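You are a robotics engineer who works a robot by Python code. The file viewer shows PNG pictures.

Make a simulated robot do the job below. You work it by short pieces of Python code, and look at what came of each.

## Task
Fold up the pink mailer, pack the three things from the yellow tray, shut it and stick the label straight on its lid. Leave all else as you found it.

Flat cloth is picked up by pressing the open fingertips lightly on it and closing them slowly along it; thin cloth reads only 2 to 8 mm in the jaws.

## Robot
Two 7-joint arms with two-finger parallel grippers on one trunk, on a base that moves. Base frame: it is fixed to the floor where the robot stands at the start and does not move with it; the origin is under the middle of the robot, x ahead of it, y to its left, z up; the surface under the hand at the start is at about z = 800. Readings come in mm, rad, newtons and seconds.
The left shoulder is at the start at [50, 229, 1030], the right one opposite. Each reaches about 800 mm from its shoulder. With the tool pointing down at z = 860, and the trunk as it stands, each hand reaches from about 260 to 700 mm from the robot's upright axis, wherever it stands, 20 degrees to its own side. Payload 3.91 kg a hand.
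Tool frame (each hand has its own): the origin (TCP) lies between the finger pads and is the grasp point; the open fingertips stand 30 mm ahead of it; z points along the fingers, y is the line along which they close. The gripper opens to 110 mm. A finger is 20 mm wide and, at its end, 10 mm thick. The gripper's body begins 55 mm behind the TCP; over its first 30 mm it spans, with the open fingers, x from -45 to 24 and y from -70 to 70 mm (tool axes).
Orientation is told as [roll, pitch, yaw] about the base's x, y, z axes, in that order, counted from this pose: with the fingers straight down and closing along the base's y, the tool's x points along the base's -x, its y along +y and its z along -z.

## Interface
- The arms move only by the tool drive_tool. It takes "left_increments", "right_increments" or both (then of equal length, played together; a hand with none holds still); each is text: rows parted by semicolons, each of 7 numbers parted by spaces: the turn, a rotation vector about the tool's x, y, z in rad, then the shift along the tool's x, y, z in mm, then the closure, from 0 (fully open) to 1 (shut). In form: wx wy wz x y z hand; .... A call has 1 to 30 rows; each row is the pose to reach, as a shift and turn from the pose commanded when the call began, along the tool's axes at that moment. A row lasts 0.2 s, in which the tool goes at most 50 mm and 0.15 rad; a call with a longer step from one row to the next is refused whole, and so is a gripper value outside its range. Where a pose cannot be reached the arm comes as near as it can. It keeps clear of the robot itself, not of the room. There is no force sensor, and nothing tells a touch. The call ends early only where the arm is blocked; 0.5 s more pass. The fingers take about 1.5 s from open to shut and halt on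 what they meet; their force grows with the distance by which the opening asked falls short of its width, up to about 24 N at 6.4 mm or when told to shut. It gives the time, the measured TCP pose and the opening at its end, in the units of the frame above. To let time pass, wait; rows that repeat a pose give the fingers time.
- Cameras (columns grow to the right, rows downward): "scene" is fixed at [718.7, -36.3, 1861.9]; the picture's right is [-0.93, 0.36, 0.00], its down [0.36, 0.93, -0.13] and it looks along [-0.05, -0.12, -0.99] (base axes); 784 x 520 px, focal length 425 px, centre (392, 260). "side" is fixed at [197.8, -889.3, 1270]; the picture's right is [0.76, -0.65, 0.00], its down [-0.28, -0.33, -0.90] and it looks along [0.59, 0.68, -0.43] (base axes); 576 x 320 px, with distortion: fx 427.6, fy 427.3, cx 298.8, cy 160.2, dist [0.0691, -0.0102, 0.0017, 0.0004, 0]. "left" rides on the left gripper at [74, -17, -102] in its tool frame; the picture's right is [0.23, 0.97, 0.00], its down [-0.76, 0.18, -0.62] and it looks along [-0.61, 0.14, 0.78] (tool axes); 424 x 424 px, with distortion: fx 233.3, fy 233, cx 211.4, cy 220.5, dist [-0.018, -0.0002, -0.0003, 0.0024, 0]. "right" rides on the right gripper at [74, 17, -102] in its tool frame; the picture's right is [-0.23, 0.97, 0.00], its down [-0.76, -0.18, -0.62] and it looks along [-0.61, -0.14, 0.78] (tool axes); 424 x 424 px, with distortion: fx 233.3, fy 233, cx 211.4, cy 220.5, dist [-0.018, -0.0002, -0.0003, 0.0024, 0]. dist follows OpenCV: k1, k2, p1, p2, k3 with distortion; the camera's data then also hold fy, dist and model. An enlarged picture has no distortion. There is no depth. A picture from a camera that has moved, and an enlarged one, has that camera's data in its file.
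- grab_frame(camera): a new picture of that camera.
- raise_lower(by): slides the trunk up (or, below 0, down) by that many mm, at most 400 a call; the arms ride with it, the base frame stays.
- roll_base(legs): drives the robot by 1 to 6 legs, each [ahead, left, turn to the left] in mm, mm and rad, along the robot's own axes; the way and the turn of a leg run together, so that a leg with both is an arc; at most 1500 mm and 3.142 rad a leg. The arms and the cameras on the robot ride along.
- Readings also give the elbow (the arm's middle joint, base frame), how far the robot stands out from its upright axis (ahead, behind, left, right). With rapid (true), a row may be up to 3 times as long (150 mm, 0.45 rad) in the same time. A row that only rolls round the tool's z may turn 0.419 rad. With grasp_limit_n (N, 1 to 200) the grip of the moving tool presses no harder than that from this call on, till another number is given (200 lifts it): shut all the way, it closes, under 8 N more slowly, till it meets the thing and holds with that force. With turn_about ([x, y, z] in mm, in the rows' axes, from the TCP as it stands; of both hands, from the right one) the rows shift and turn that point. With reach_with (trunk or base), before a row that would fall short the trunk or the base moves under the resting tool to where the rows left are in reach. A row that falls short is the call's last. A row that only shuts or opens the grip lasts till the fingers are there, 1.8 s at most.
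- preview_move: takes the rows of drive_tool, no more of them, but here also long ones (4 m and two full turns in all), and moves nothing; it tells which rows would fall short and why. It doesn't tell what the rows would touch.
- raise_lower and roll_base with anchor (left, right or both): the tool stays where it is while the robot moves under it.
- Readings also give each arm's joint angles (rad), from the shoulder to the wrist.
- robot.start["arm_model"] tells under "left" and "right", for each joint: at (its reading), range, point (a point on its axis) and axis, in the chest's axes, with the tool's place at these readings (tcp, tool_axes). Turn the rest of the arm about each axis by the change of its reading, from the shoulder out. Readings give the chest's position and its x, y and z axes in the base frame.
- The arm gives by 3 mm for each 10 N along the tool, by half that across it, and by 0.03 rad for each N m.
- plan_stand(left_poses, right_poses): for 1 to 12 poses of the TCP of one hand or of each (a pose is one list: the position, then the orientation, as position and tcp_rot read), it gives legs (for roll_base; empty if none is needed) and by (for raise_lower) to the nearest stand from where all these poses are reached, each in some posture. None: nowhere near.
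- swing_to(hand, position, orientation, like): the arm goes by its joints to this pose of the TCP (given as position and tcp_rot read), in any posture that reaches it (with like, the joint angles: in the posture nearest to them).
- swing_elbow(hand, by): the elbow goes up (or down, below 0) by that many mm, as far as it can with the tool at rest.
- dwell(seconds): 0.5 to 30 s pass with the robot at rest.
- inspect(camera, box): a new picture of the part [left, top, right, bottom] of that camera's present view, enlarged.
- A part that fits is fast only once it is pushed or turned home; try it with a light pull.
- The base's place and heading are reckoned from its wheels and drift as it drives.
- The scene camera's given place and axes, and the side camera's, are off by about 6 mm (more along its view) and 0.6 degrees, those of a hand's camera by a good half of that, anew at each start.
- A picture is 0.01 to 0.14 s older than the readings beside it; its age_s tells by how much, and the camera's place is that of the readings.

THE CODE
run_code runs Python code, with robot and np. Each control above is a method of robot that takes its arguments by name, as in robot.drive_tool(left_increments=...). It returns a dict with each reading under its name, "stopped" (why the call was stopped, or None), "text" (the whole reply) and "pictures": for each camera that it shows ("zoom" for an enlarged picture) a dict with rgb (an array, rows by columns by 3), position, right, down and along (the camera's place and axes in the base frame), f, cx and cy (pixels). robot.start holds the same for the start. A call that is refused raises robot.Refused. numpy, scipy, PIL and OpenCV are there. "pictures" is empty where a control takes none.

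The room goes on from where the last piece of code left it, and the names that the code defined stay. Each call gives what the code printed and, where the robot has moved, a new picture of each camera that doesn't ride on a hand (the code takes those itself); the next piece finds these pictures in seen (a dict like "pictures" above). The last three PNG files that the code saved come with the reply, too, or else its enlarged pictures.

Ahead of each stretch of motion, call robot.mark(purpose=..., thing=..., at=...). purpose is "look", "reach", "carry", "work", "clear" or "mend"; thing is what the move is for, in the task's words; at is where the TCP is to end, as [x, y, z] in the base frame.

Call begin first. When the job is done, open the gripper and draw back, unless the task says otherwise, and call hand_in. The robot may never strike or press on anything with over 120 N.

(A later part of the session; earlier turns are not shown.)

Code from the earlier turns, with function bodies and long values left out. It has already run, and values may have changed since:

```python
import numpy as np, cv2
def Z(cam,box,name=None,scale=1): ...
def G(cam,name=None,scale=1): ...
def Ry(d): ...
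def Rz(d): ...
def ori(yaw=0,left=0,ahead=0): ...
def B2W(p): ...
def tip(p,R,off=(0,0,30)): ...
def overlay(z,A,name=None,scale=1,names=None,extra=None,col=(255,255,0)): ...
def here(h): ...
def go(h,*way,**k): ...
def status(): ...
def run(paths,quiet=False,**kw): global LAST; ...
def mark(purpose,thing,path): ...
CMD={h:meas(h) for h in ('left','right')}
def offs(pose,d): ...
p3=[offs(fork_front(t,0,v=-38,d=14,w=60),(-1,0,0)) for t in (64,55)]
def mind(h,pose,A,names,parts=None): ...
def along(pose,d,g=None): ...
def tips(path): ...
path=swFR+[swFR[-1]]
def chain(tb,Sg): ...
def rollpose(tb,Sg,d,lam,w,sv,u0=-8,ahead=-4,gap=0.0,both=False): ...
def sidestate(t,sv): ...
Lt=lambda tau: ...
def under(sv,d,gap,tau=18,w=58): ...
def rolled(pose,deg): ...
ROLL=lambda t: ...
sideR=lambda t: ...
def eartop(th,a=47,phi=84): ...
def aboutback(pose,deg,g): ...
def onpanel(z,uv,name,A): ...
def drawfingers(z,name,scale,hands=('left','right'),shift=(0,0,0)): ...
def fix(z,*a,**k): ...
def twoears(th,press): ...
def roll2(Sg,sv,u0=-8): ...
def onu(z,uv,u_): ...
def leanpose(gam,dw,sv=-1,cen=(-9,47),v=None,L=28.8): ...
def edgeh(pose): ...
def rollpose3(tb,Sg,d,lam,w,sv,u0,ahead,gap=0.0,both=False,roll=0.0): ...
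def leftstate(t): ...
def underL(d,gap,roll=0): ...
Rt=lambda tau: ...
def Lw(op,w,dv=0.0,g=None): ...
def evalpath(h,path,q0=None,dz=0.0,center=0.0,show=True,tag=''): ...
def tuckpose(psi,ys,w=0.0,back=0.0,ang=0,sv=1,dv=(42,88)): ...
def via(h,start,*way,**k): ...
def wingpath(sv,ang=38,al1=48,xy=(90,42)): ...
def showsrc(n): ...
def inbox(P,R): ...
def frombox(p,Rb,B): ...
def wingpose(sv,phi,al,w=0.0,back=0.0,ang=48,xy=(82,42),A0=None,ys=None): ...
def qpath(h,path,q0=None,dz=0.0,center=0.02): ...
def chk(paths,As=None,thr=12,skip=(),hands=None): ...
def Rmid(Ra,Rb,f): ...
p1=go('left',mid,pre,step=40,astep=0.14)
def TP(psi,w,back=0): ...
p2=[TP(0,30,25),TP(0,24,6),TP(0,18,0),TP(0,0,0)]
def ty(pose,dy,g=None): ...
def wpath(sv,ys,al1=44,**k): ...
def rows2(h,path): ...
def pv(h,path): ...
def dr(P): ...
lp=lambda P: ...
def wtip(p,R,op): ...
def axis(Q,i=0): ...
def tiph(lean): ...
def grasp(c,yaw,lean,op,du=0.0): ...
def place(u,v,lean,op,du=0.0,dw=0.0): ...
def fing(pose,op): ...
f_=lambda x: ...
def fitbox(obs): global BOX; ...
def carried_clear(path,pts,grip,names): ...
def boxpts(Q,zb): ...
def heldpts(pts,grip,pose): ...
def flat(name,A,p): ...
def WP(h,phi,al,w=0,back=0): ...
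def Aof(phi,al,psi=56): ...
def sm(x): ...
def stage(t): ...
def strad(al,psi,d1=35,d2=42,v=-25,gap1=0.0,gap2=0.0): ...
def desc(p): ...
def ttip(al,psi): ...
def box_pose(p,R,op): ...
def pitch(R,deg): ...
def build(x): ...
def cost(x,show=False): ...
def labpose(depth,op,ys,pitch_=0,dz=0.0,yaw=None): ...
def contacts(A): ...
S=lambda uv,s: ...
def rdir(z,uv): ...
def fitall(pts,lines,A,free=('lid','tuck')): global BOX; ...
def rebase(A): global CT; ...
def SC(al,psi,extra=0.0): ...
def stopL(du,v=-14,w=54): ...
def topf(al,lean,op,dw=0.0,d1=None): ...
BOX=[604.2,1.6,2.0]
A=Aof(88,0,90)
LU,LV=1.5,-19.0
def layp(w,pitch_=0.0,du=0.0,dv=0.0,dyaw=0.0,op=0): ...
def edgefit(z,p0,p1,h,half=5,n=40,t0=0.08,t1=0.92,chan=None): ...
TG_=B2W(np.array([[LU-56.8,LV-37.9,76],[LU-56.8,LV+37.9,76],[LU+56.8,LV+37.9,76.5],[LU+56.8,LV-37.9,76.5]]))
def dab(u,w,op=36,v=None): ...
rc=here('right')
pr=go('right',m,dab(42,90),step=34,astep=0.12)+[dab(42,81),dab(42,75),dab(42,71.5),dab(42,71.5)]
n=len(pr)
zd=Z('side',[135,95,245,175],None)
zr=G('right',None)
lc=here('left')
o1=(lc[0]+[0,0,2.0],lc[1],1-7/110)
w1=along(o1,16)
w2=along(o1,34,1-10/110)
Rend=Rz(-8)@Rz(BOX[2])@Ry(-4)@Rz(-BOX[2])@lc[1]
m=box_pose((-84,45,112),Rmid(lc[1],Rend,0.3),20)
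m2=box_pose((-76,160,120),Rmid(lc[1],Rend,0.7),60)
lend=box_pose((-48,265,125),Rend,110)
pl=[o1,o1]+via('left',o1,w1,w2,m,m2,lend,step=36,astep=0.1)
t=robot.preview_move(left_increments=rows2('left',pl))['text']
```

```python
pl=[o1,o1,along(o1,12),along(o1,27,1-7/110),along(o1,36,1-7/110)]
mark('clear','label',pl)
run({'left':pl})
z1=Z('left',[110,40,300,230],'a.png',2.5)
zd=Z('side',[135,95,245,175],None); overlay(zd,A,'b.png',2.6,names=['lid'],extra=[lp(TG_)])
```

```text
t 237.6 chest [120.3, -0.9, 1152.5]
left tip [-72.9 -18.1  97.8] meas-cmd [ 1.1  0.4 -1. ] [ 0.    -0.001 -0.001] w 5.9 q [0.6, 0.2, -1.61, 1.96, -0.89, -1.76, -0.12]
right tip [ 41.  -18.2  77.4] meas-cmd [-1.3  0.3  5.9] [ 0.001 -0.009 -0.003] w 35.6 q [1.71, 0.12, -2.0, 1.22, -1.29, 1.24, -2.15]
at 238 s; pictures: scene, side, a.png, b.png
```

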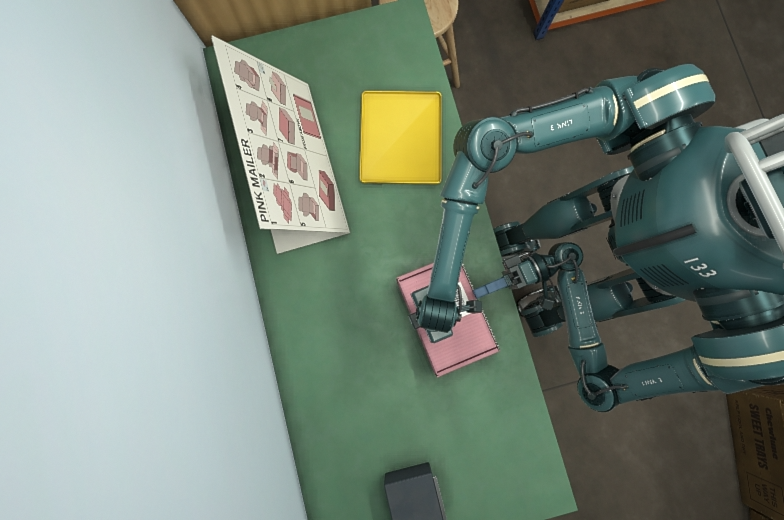

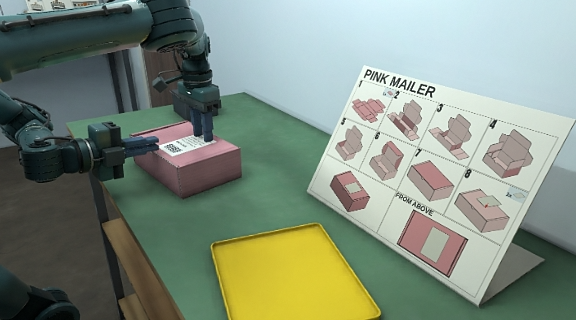

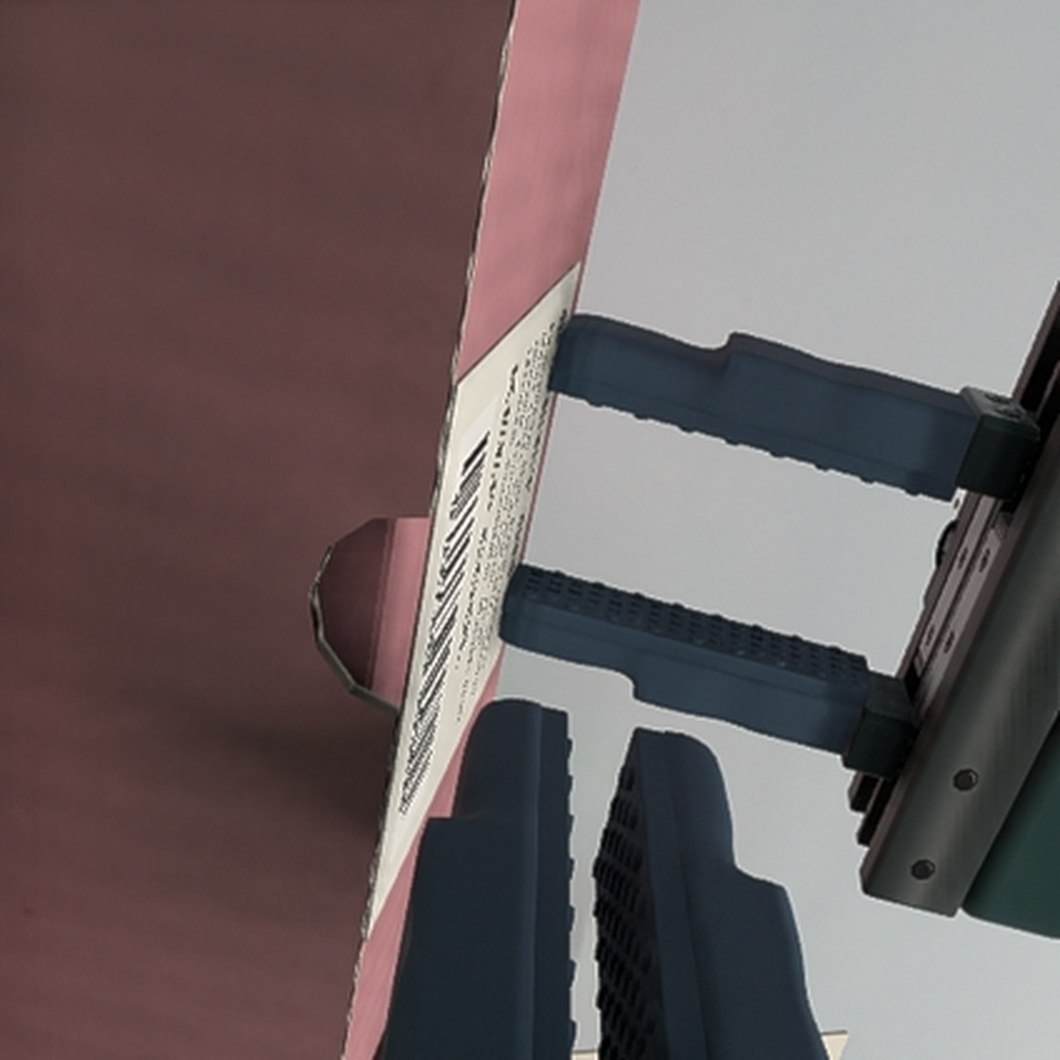

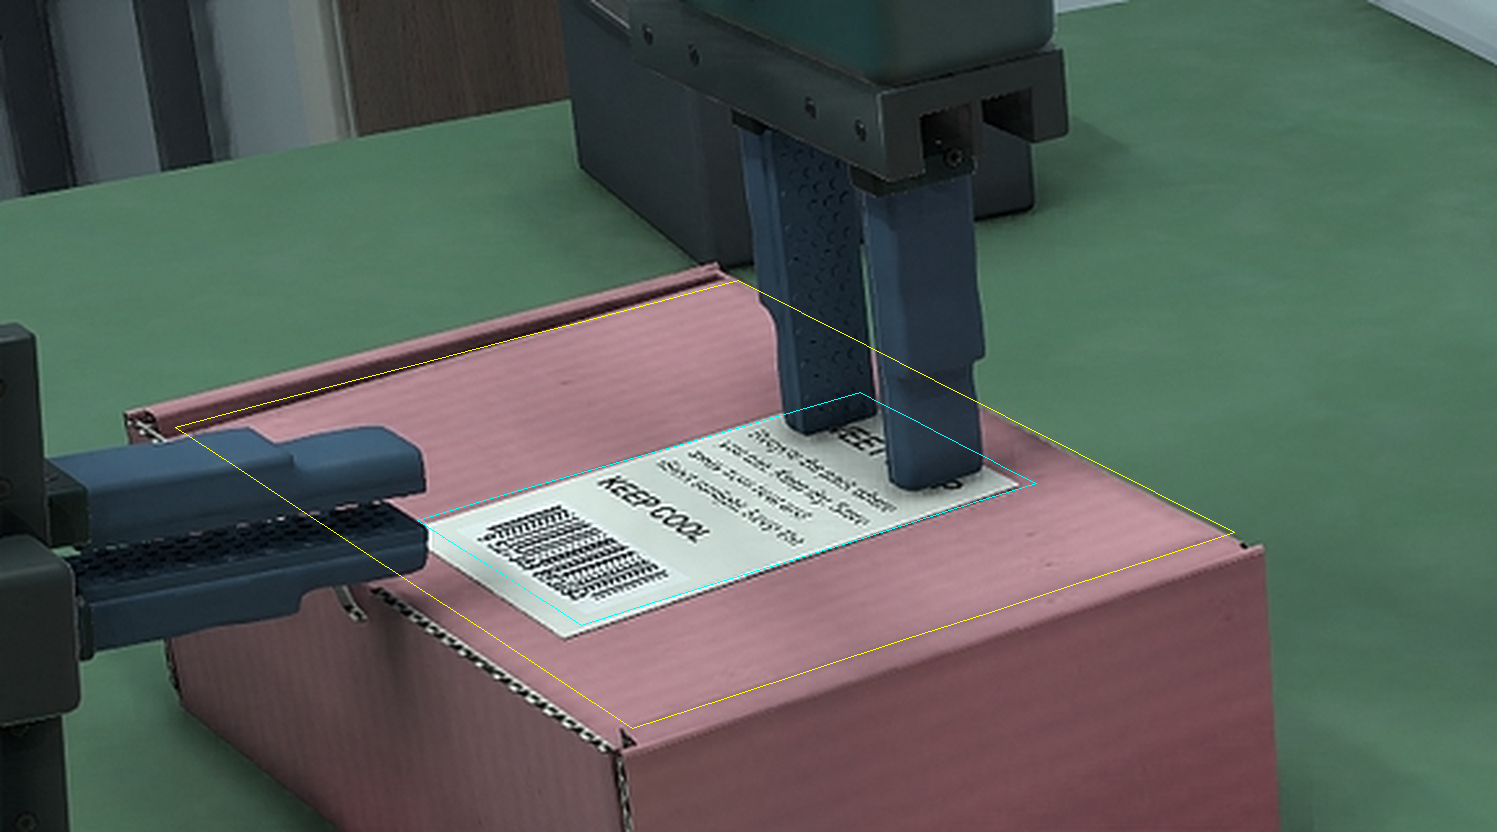

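```python
BOX=[602.2,1.6,1.9]
lc=here('left')
m=box_pose((-82,45,112),Rmid(lc[1],Rend,0.3),12)
m2=box_pose((-75,160,120),Rmid(lc[1],Rend,0.7),28)
lend=box_pose((-46,265,125),Rend,110)
pl=go('left',m,m2,lend,step=38,astep=0.1); tips(pl); print([round(110*(1-p[2])) for p in pl])
pr=[dab(43,83),dab(22,88),dab(2,84),dab(1,75),dab(1,70.5),dab(1,70.5),dab(1,82),dab(-18,87),dab(-36,83),dab(-37,74),dab(-37,69),dab(-37,69)]
chk({'left':pl,'right':pr},[Aof(88,0,90)]*len(pr),thr=30)
print([round(mind('left',p,Aof(88,0,90),['lid','front','topL','outL'])) for p in pl])
t=robot.preview_move(left_increments=rows2('left',pl))['text']; print(t)
if 'every' in t:
    mark('work','label',pr)
    run({'left':pl,'right':pr})
zd=Z('side',[120,90,255,205],'a.png',2.6)
zr=G('right','b.png',2.2)
```

```text
[[-78, 6, 105], [-82, 34, 111], [-81, 67, 114], [-79, 105, 117], [-77, 141, 119], [-74, 172, 121], [-70, 198, 122], [-64, 221, 123], [-58, 240, 124], [-52, 255, 125], [-46, 265, 125]]
[9, 11, 15, 20, 25, 35, 52, 69, 84, 98, 110]
reach {'left': (np.float64(0.12), 'j4', 6), 'right': (np.float64(0.52), 'j2', 0)}
{'left fing front': (13.6, 0), 'left fing lid': (15.2, 0), 'left fing tuck': (15.2, 0), 'left fing wingL': (24.5, 3), 'left fing efL': (22.4, 3), 'left fing outL': (20.6, 3), 'left fing topL': (20.3, 3), 'left fing inL': (20.4, 3), 'right fing front': (28.6, 11), 'right fing back': (23.6, 0), 'right fing lid': (-1.0, 4), 'right fing tuck': (23.6, 11)}
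[14, 19, 20, 20, 22, 44, 68, 90, 109, 124, 134]
every row is in reach
t 240.9 chest [121.7, 0.7, 1155.2]
left tip [-46.6 265.8 126.5] meas-cmd [-0.6  0.7  1.6] [0.004 0.001 0.004] w 109.9 q [0.66, 1.35, -1.61, 2.33, -1.05, -1.14, 0.5]
right tip [-35.4 -18.5  75.7] meas-cmd [ 1.5 -0.1  6.7] [ 0.003 -0.004 -0.002] w 35.9 q [1.79, 0.22, -2.04, 1.61, -1.36, 1.15, -1.88]
at 241 s; pictures: scene, side, a.png, b.png
```

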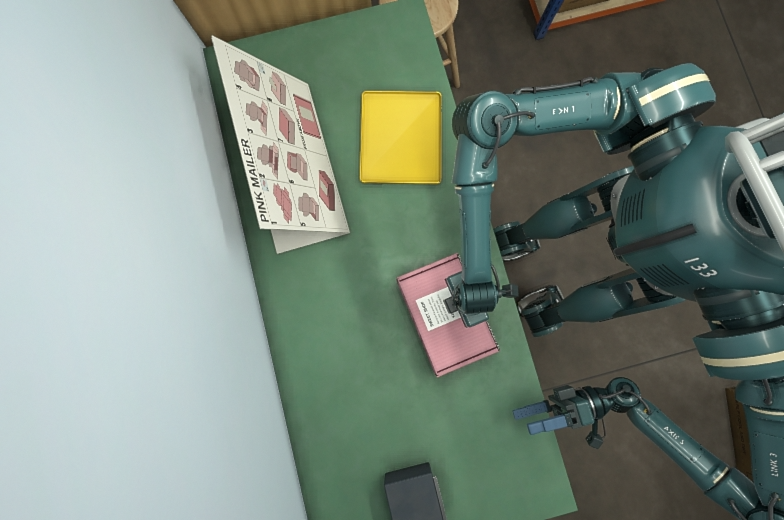

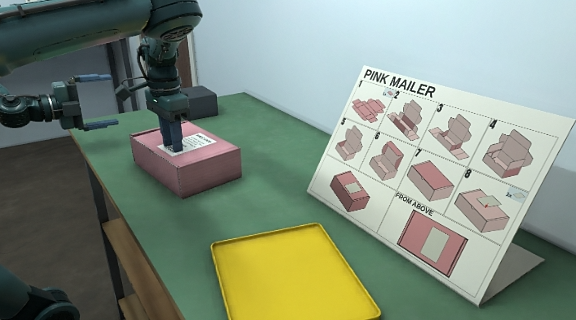

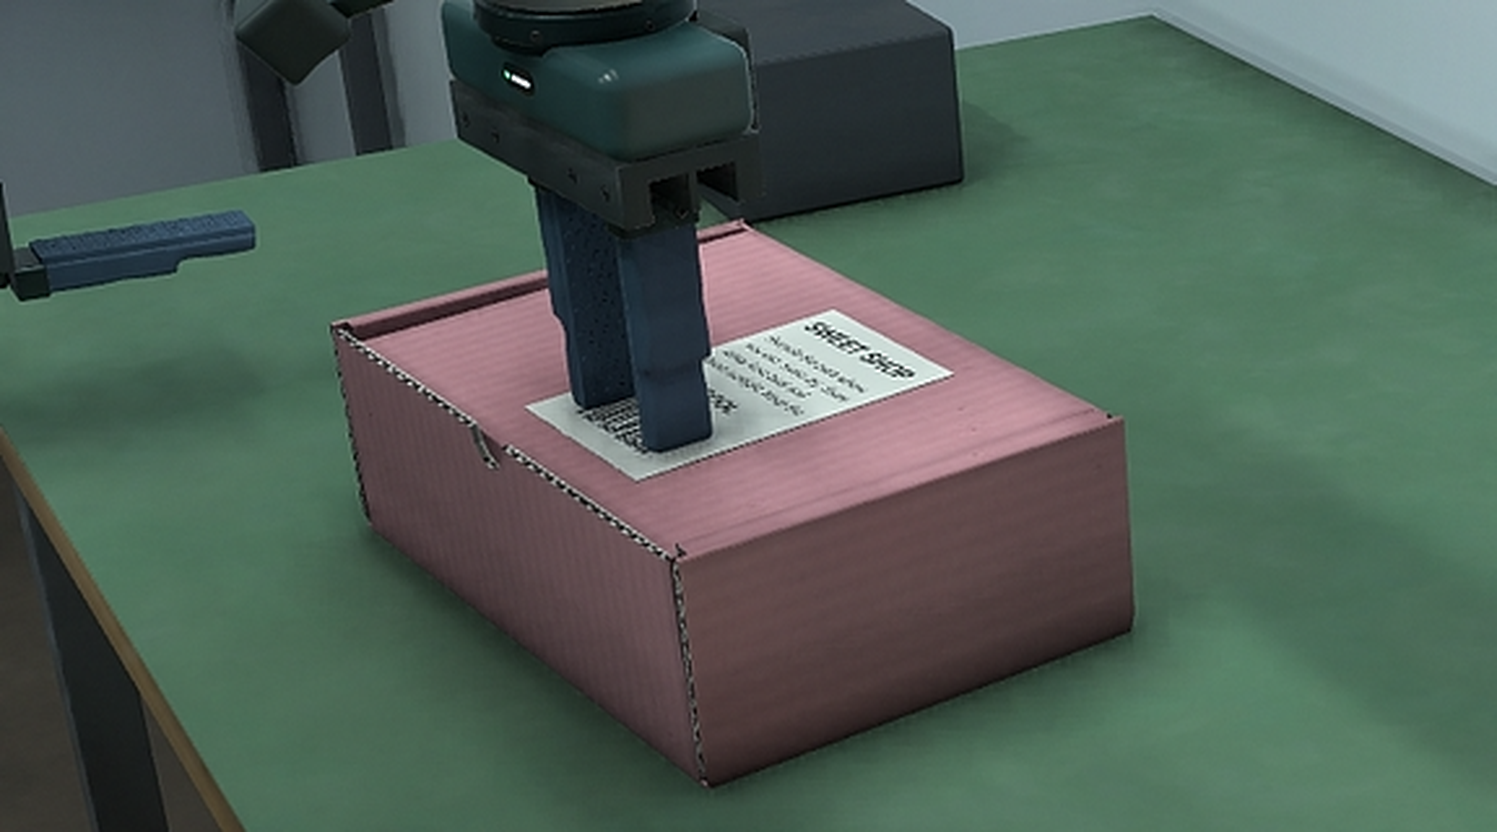

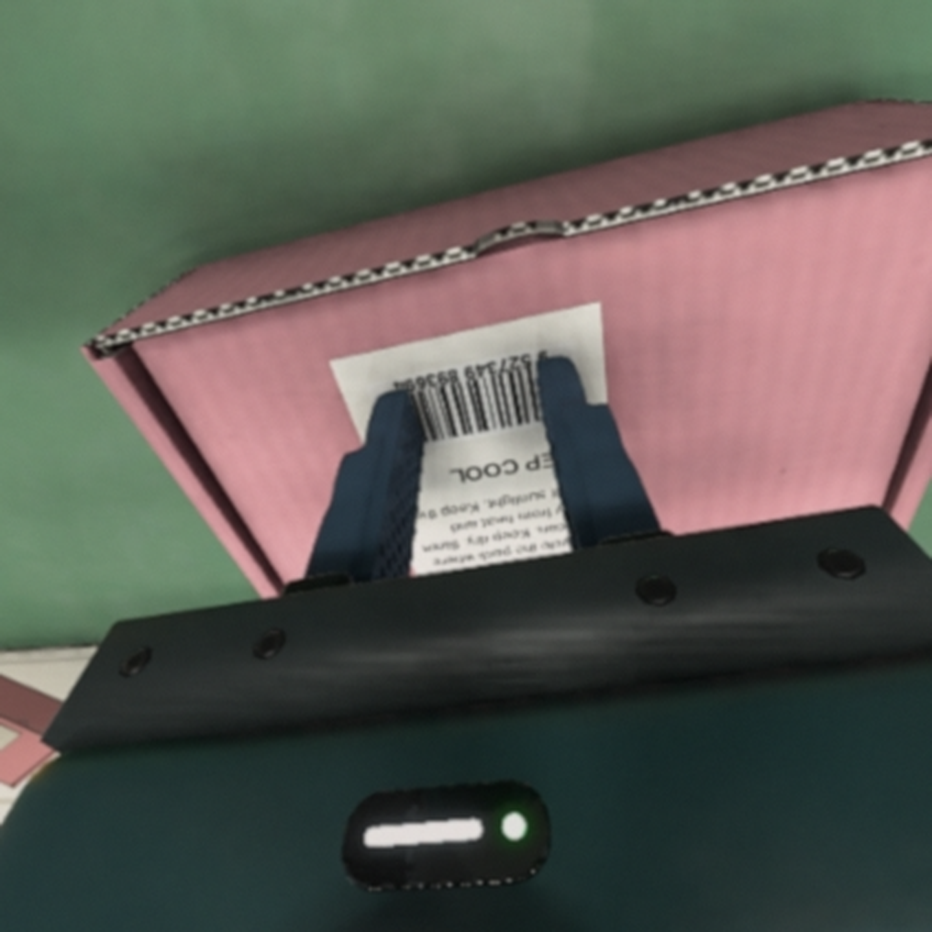

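```python
import inspect as _i
status()
print(CMD['right'])
```

```text
left tip [-46.6 265.8 126.5] meas-cmd [-0.6  0.7  1.6] [0.004 0.001 0.004] w 109.9 q [0.66, 1.35, -1.61, 2.33, -1.05, -1.14, 0.5]
right tip [-35.4 -18.5  75.7] meas-cmd [ 1.5 -0.1  6.7] [ 0.003 -0.004 -0.002] w 35.9 q [1.79, 0.22, -2.04, 1.61, -1.36, 1.15, -1.88]
(array([565.834, -18.117, 898.9  ]), array([[-0.999, -0.033,  0.   ],
       [-0.033,  0.999,  0.   ],
       [ 0.   ,  0.   , -1.   ]]))
at 241 s; pictures: none, as the robot has not moved
```

```python
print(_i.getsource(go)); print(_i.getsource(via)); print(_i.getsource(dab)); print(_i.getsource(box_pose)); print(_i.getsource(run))
p1=dab(-37,100)
p2=box_pose((-50,-90,150), CMD['right'][1],75)
p3=box_pose((-70,-230,170), CMD['right'][1],110)
path=go('right',p1,p2,p3)
print(len(path))
for p in path: print(np.round(p[0],1), round(p[2],2))
print(pv('right',path))
print(chk({'right':path},[Aof(88,0,90)]*len(path)))
```

```text
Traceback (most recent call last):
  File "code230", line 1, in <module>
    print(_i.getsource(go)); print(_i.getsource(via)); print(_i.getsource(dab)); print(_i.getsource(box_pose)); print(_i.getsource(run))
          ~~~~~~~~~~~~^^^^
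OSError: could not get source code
at 241 s; pictures: none, as the robot has not moved
```

```python
p1=dab(-37,100)
p2=box_pose((-50,-90,150), CMD['right'][1],75)
p3=box_pose((-70,-230,170), CMD['right'][1],110)
print(p1,p2,p3)
path=go('right',p1,p2,p3)
print(len(path))
for p in path: print(np.round(p[0],1), round(p[2],2))
print(pv('right',path))
try:
    print(chk({'right':path},[Aof(88,0,90)]*len(path)))
except Exception as e:
    print('chk',e)
```

```text
(array([565.834, -18.117, 929.9  ]), array([[-0.999, -0.033,  0.   ],
       [-0.033,  0.999,  0.   ],
       [ 0.   ,  0.   , -1.   ]]), 0.6727272727272727) (array([555.211, -90.008, 979.9  ]), array([[-0.999, -0.033,  0.   ],
       [-0.033,  0.999,  0.   ],
       [ 0.   ,  0.   , -1.   ]]), 0.31818181818181823) (array([ 539.864, -230.594,  999.9  ]), array([[-0.999, -0.033,  0.   ],
       [-0.033,  0.999,  0.   ],
       [ 0.   ,  0.   , -1.   ]]), 0.0)
10
[565.8 -18.1 920.8] 0.67
[565.3 -21.3 940.2] 0.62
[562.2 -41.2 958.7] 0.51
[557.7 -72.  973.9] 0.39
[ 553.9 -100.5  982.6] 0.29
[ 550.5 -128.1  989. ] 0.23
[ 547.3 -156.1  994. ] 0.16
[ 544.5 -183.3  997.5] 0.1
[ 541.9 -208.5  999.4] 0.05
[ 539.9 -230.6  999.9] 0.0
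every row is in reach
None
reach {'right': (np.float64(0.49), 'j3', 9)}
{}
None
at 241 s; pictures: scene, side
```

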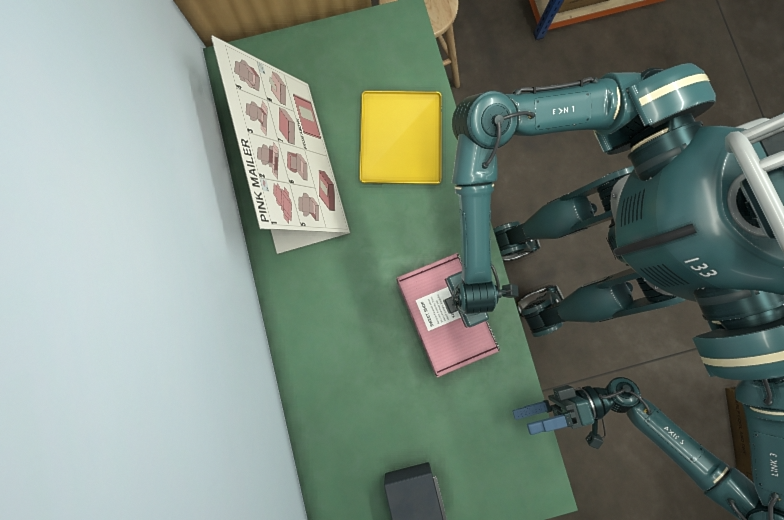

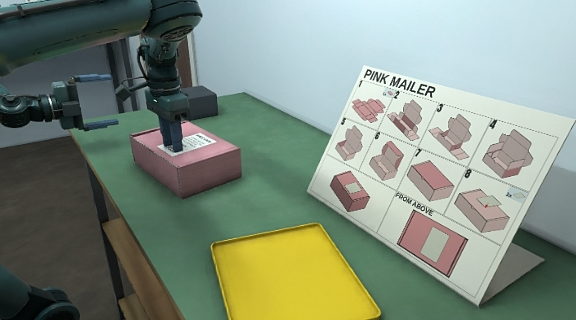

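```python
mark('clear','label',path)
r=run({'right':path})
status()
z1=Z('scene',[385,245,515,385],'a.png')
z2=Z('side',[120,90,255,205],'b.png')
```

```text
t 243.5 chest [122.0, -0.4, 1152.1]
left tip [-47.  266.1 125.7] meas-cmd [-1.   1.   0.8] [0.004 0.001 0.004] w 109.9 q [0.66, 1.35, -1.61, 2.34, -1.05, -1.14, 0.5]
right tip [ -69.  -228.6  169.5] meas-cmd [ 1.   1.4 -0.5] [0.001 0.001 0.003] w 110.0 q [2.09, 0.9, -2.09, 1.96, -1.31, 1.36, -2.22]
left tip [-47.  266.1 125.7] meas-cmd [-1.   1.   0.8] [0.004 0.001 0.004] w 109.9 q [0.66, 1.35, -1.61, 2.34, -1.05, -1.14, 0.5]
right tip [ -69.  -228.6  169.5] meas-cmd [ 1.   1.4 -0.5] [0.001 0.001 0.003] w 110.0 q [2.09, 0.9, -2.09, 1.96, -1.31, 1.36, -2.22]
at 244 s; pictures: scene, side, a.png, b.png
```

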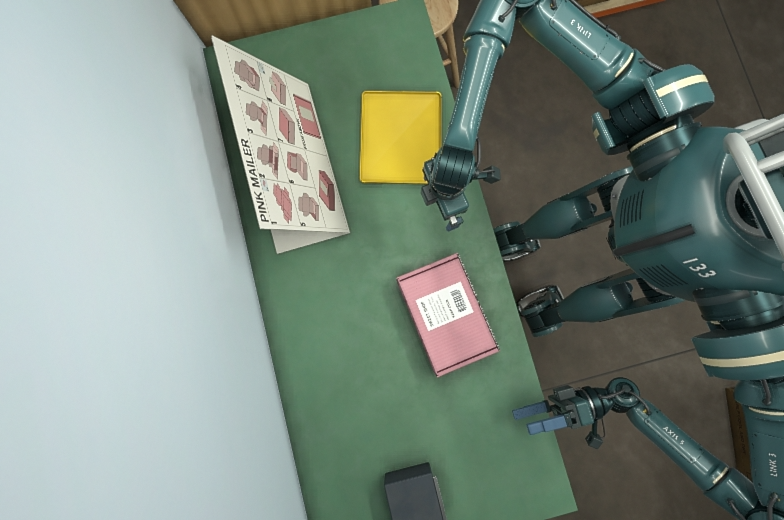

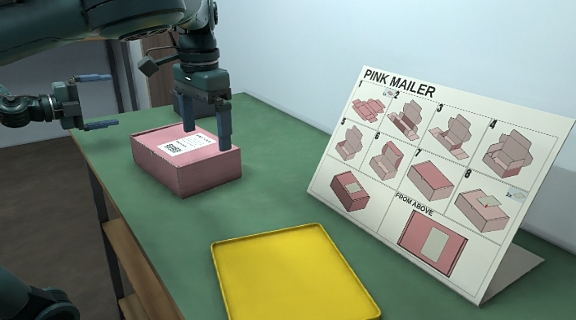

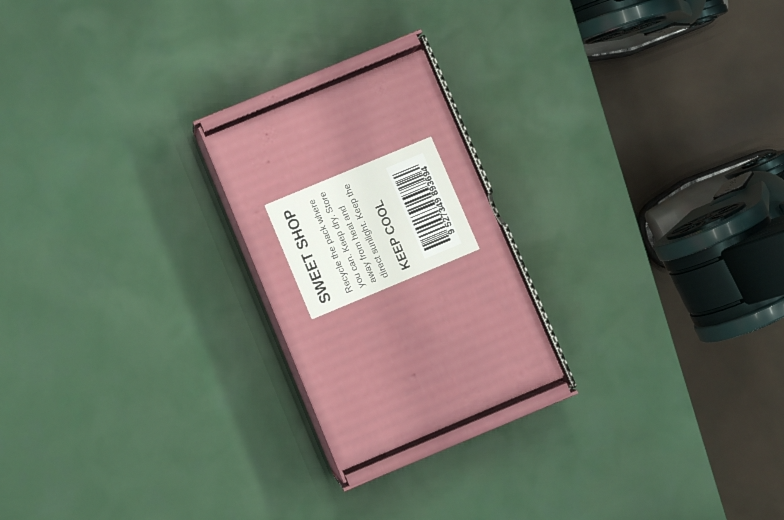

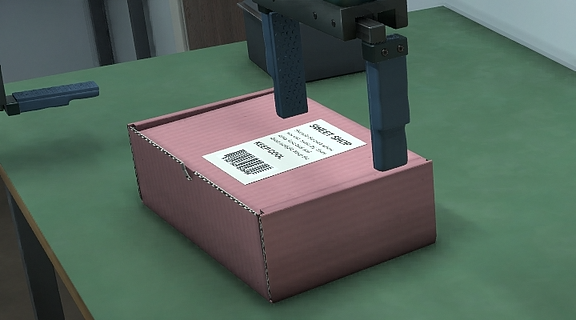

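```python
import cv2
z=z1
pic=z if isinstance(z,dict) else None
print(type(z), list(z.keys()) if pic else None)
rgb=z['rgb'].astype(float)
print(rgb.shape)
m=((rgb[...,1]>200)&(rgb[...,2]>190)&(abs(rgb[...,0]-rgb[...,1])<20)).astype(np.uint8)
m=cv2.morphologyEx(m,cv2.MORPH_CLOSE,np.ones((9,9),np.uint8))
cs,_=cv2.findContours(m,cv2.RETR_EXTERNAL,cv2.CHAIN_APPROX_NONE)
c=max(cs,key=cv2.contourArea)[:,0,:].astype(float)
def back(z,uv,h):
    d=np.array(z['along'])+np.outer((uv[:,0]-z['cx'])/z['f'],z['right'])+np.outer((uv[:,1]-z['cy'])/z['f'],z['down'])
    P=np.array(z['position']); t=(h-P[2])/d[:,2]
    return P+d*t[:,None]
h=B2W(np.array([0,0,76.]))[2]; print('h',h)
W=back(z,c,h)
rect=cv2.minAreaRect(W[:,:2].astype(np.float32)); print('label',rect)
# lid side slits (dark lines)
for a,b in (((206,133),(422,46)),((346,473),(566,380))):
    a=np.array(a,float);b=np.array(b,float); n=np.array([-(b-a)[1],(b-a)[0]]);n/=np.linalg.norm(n)
    pts=[]
    for t in np.linspace(.08,.92,40):
        p=a+(b-a)*t; s=np.linspace(-7,7,57)
        q=p+np.outer(s,n)
        v=cv2.remap(rgb[...,0].astype(np.float32),q[:,0].astype(np.float32)[None],q[:,1].astype(np.float32)[None],cv2.INTER_LINEAR)[0]
        w=np.clip(v.min()+50-v,0,None); pts.append(p+n*(w@s)/w.sum())
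    Wp=back(z,np.array(pts),h); d=np.linalg.svd(Wp[:,:2]-Wp[:,:2].mean(0))[2][0]
    print('slit',np.degrees(np.arctan(d[1]/d[0])),Wp.mean(0))
z3=Z('side',[385,195,485,290],'a.png')
z4=Z('scene',[200,20,470,270],'b.png')
```

```text
<class 'dict'> ['position', 'right', 'down', 'along', 'f', 'cx', 'cy', 'age_s', 'rgb', 'cam']
(520, 784, 3)
h 875.9
label ((603.301025390625, -17.06631851196289), (113.20711517333984, 75.8469467163086), 1.6030218601226807)
slit 1.41808556951402 [ 605.397 -109.748  875.9  ]
slit 1.6052443960777962 [599.599 113.513 875.9  ]
at 244 s; pictures: a.png, b.png
```

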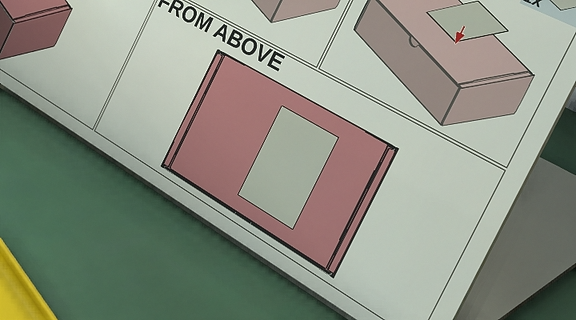

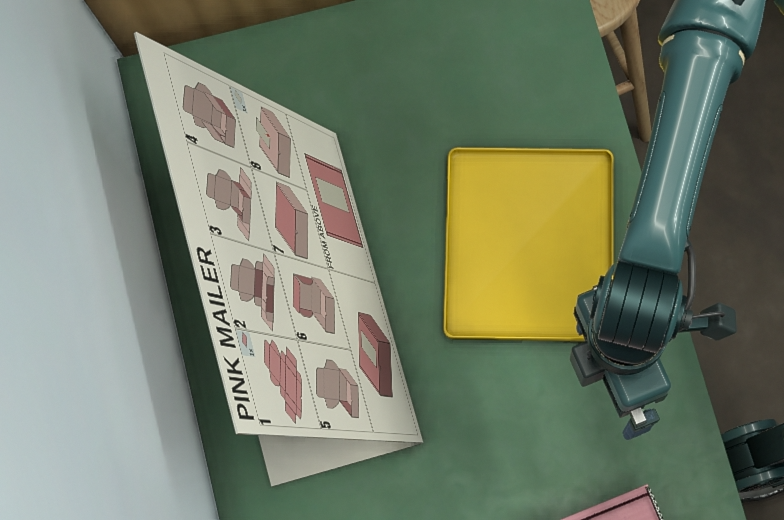

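Request:
hand_in()

```text
Handed in.
```

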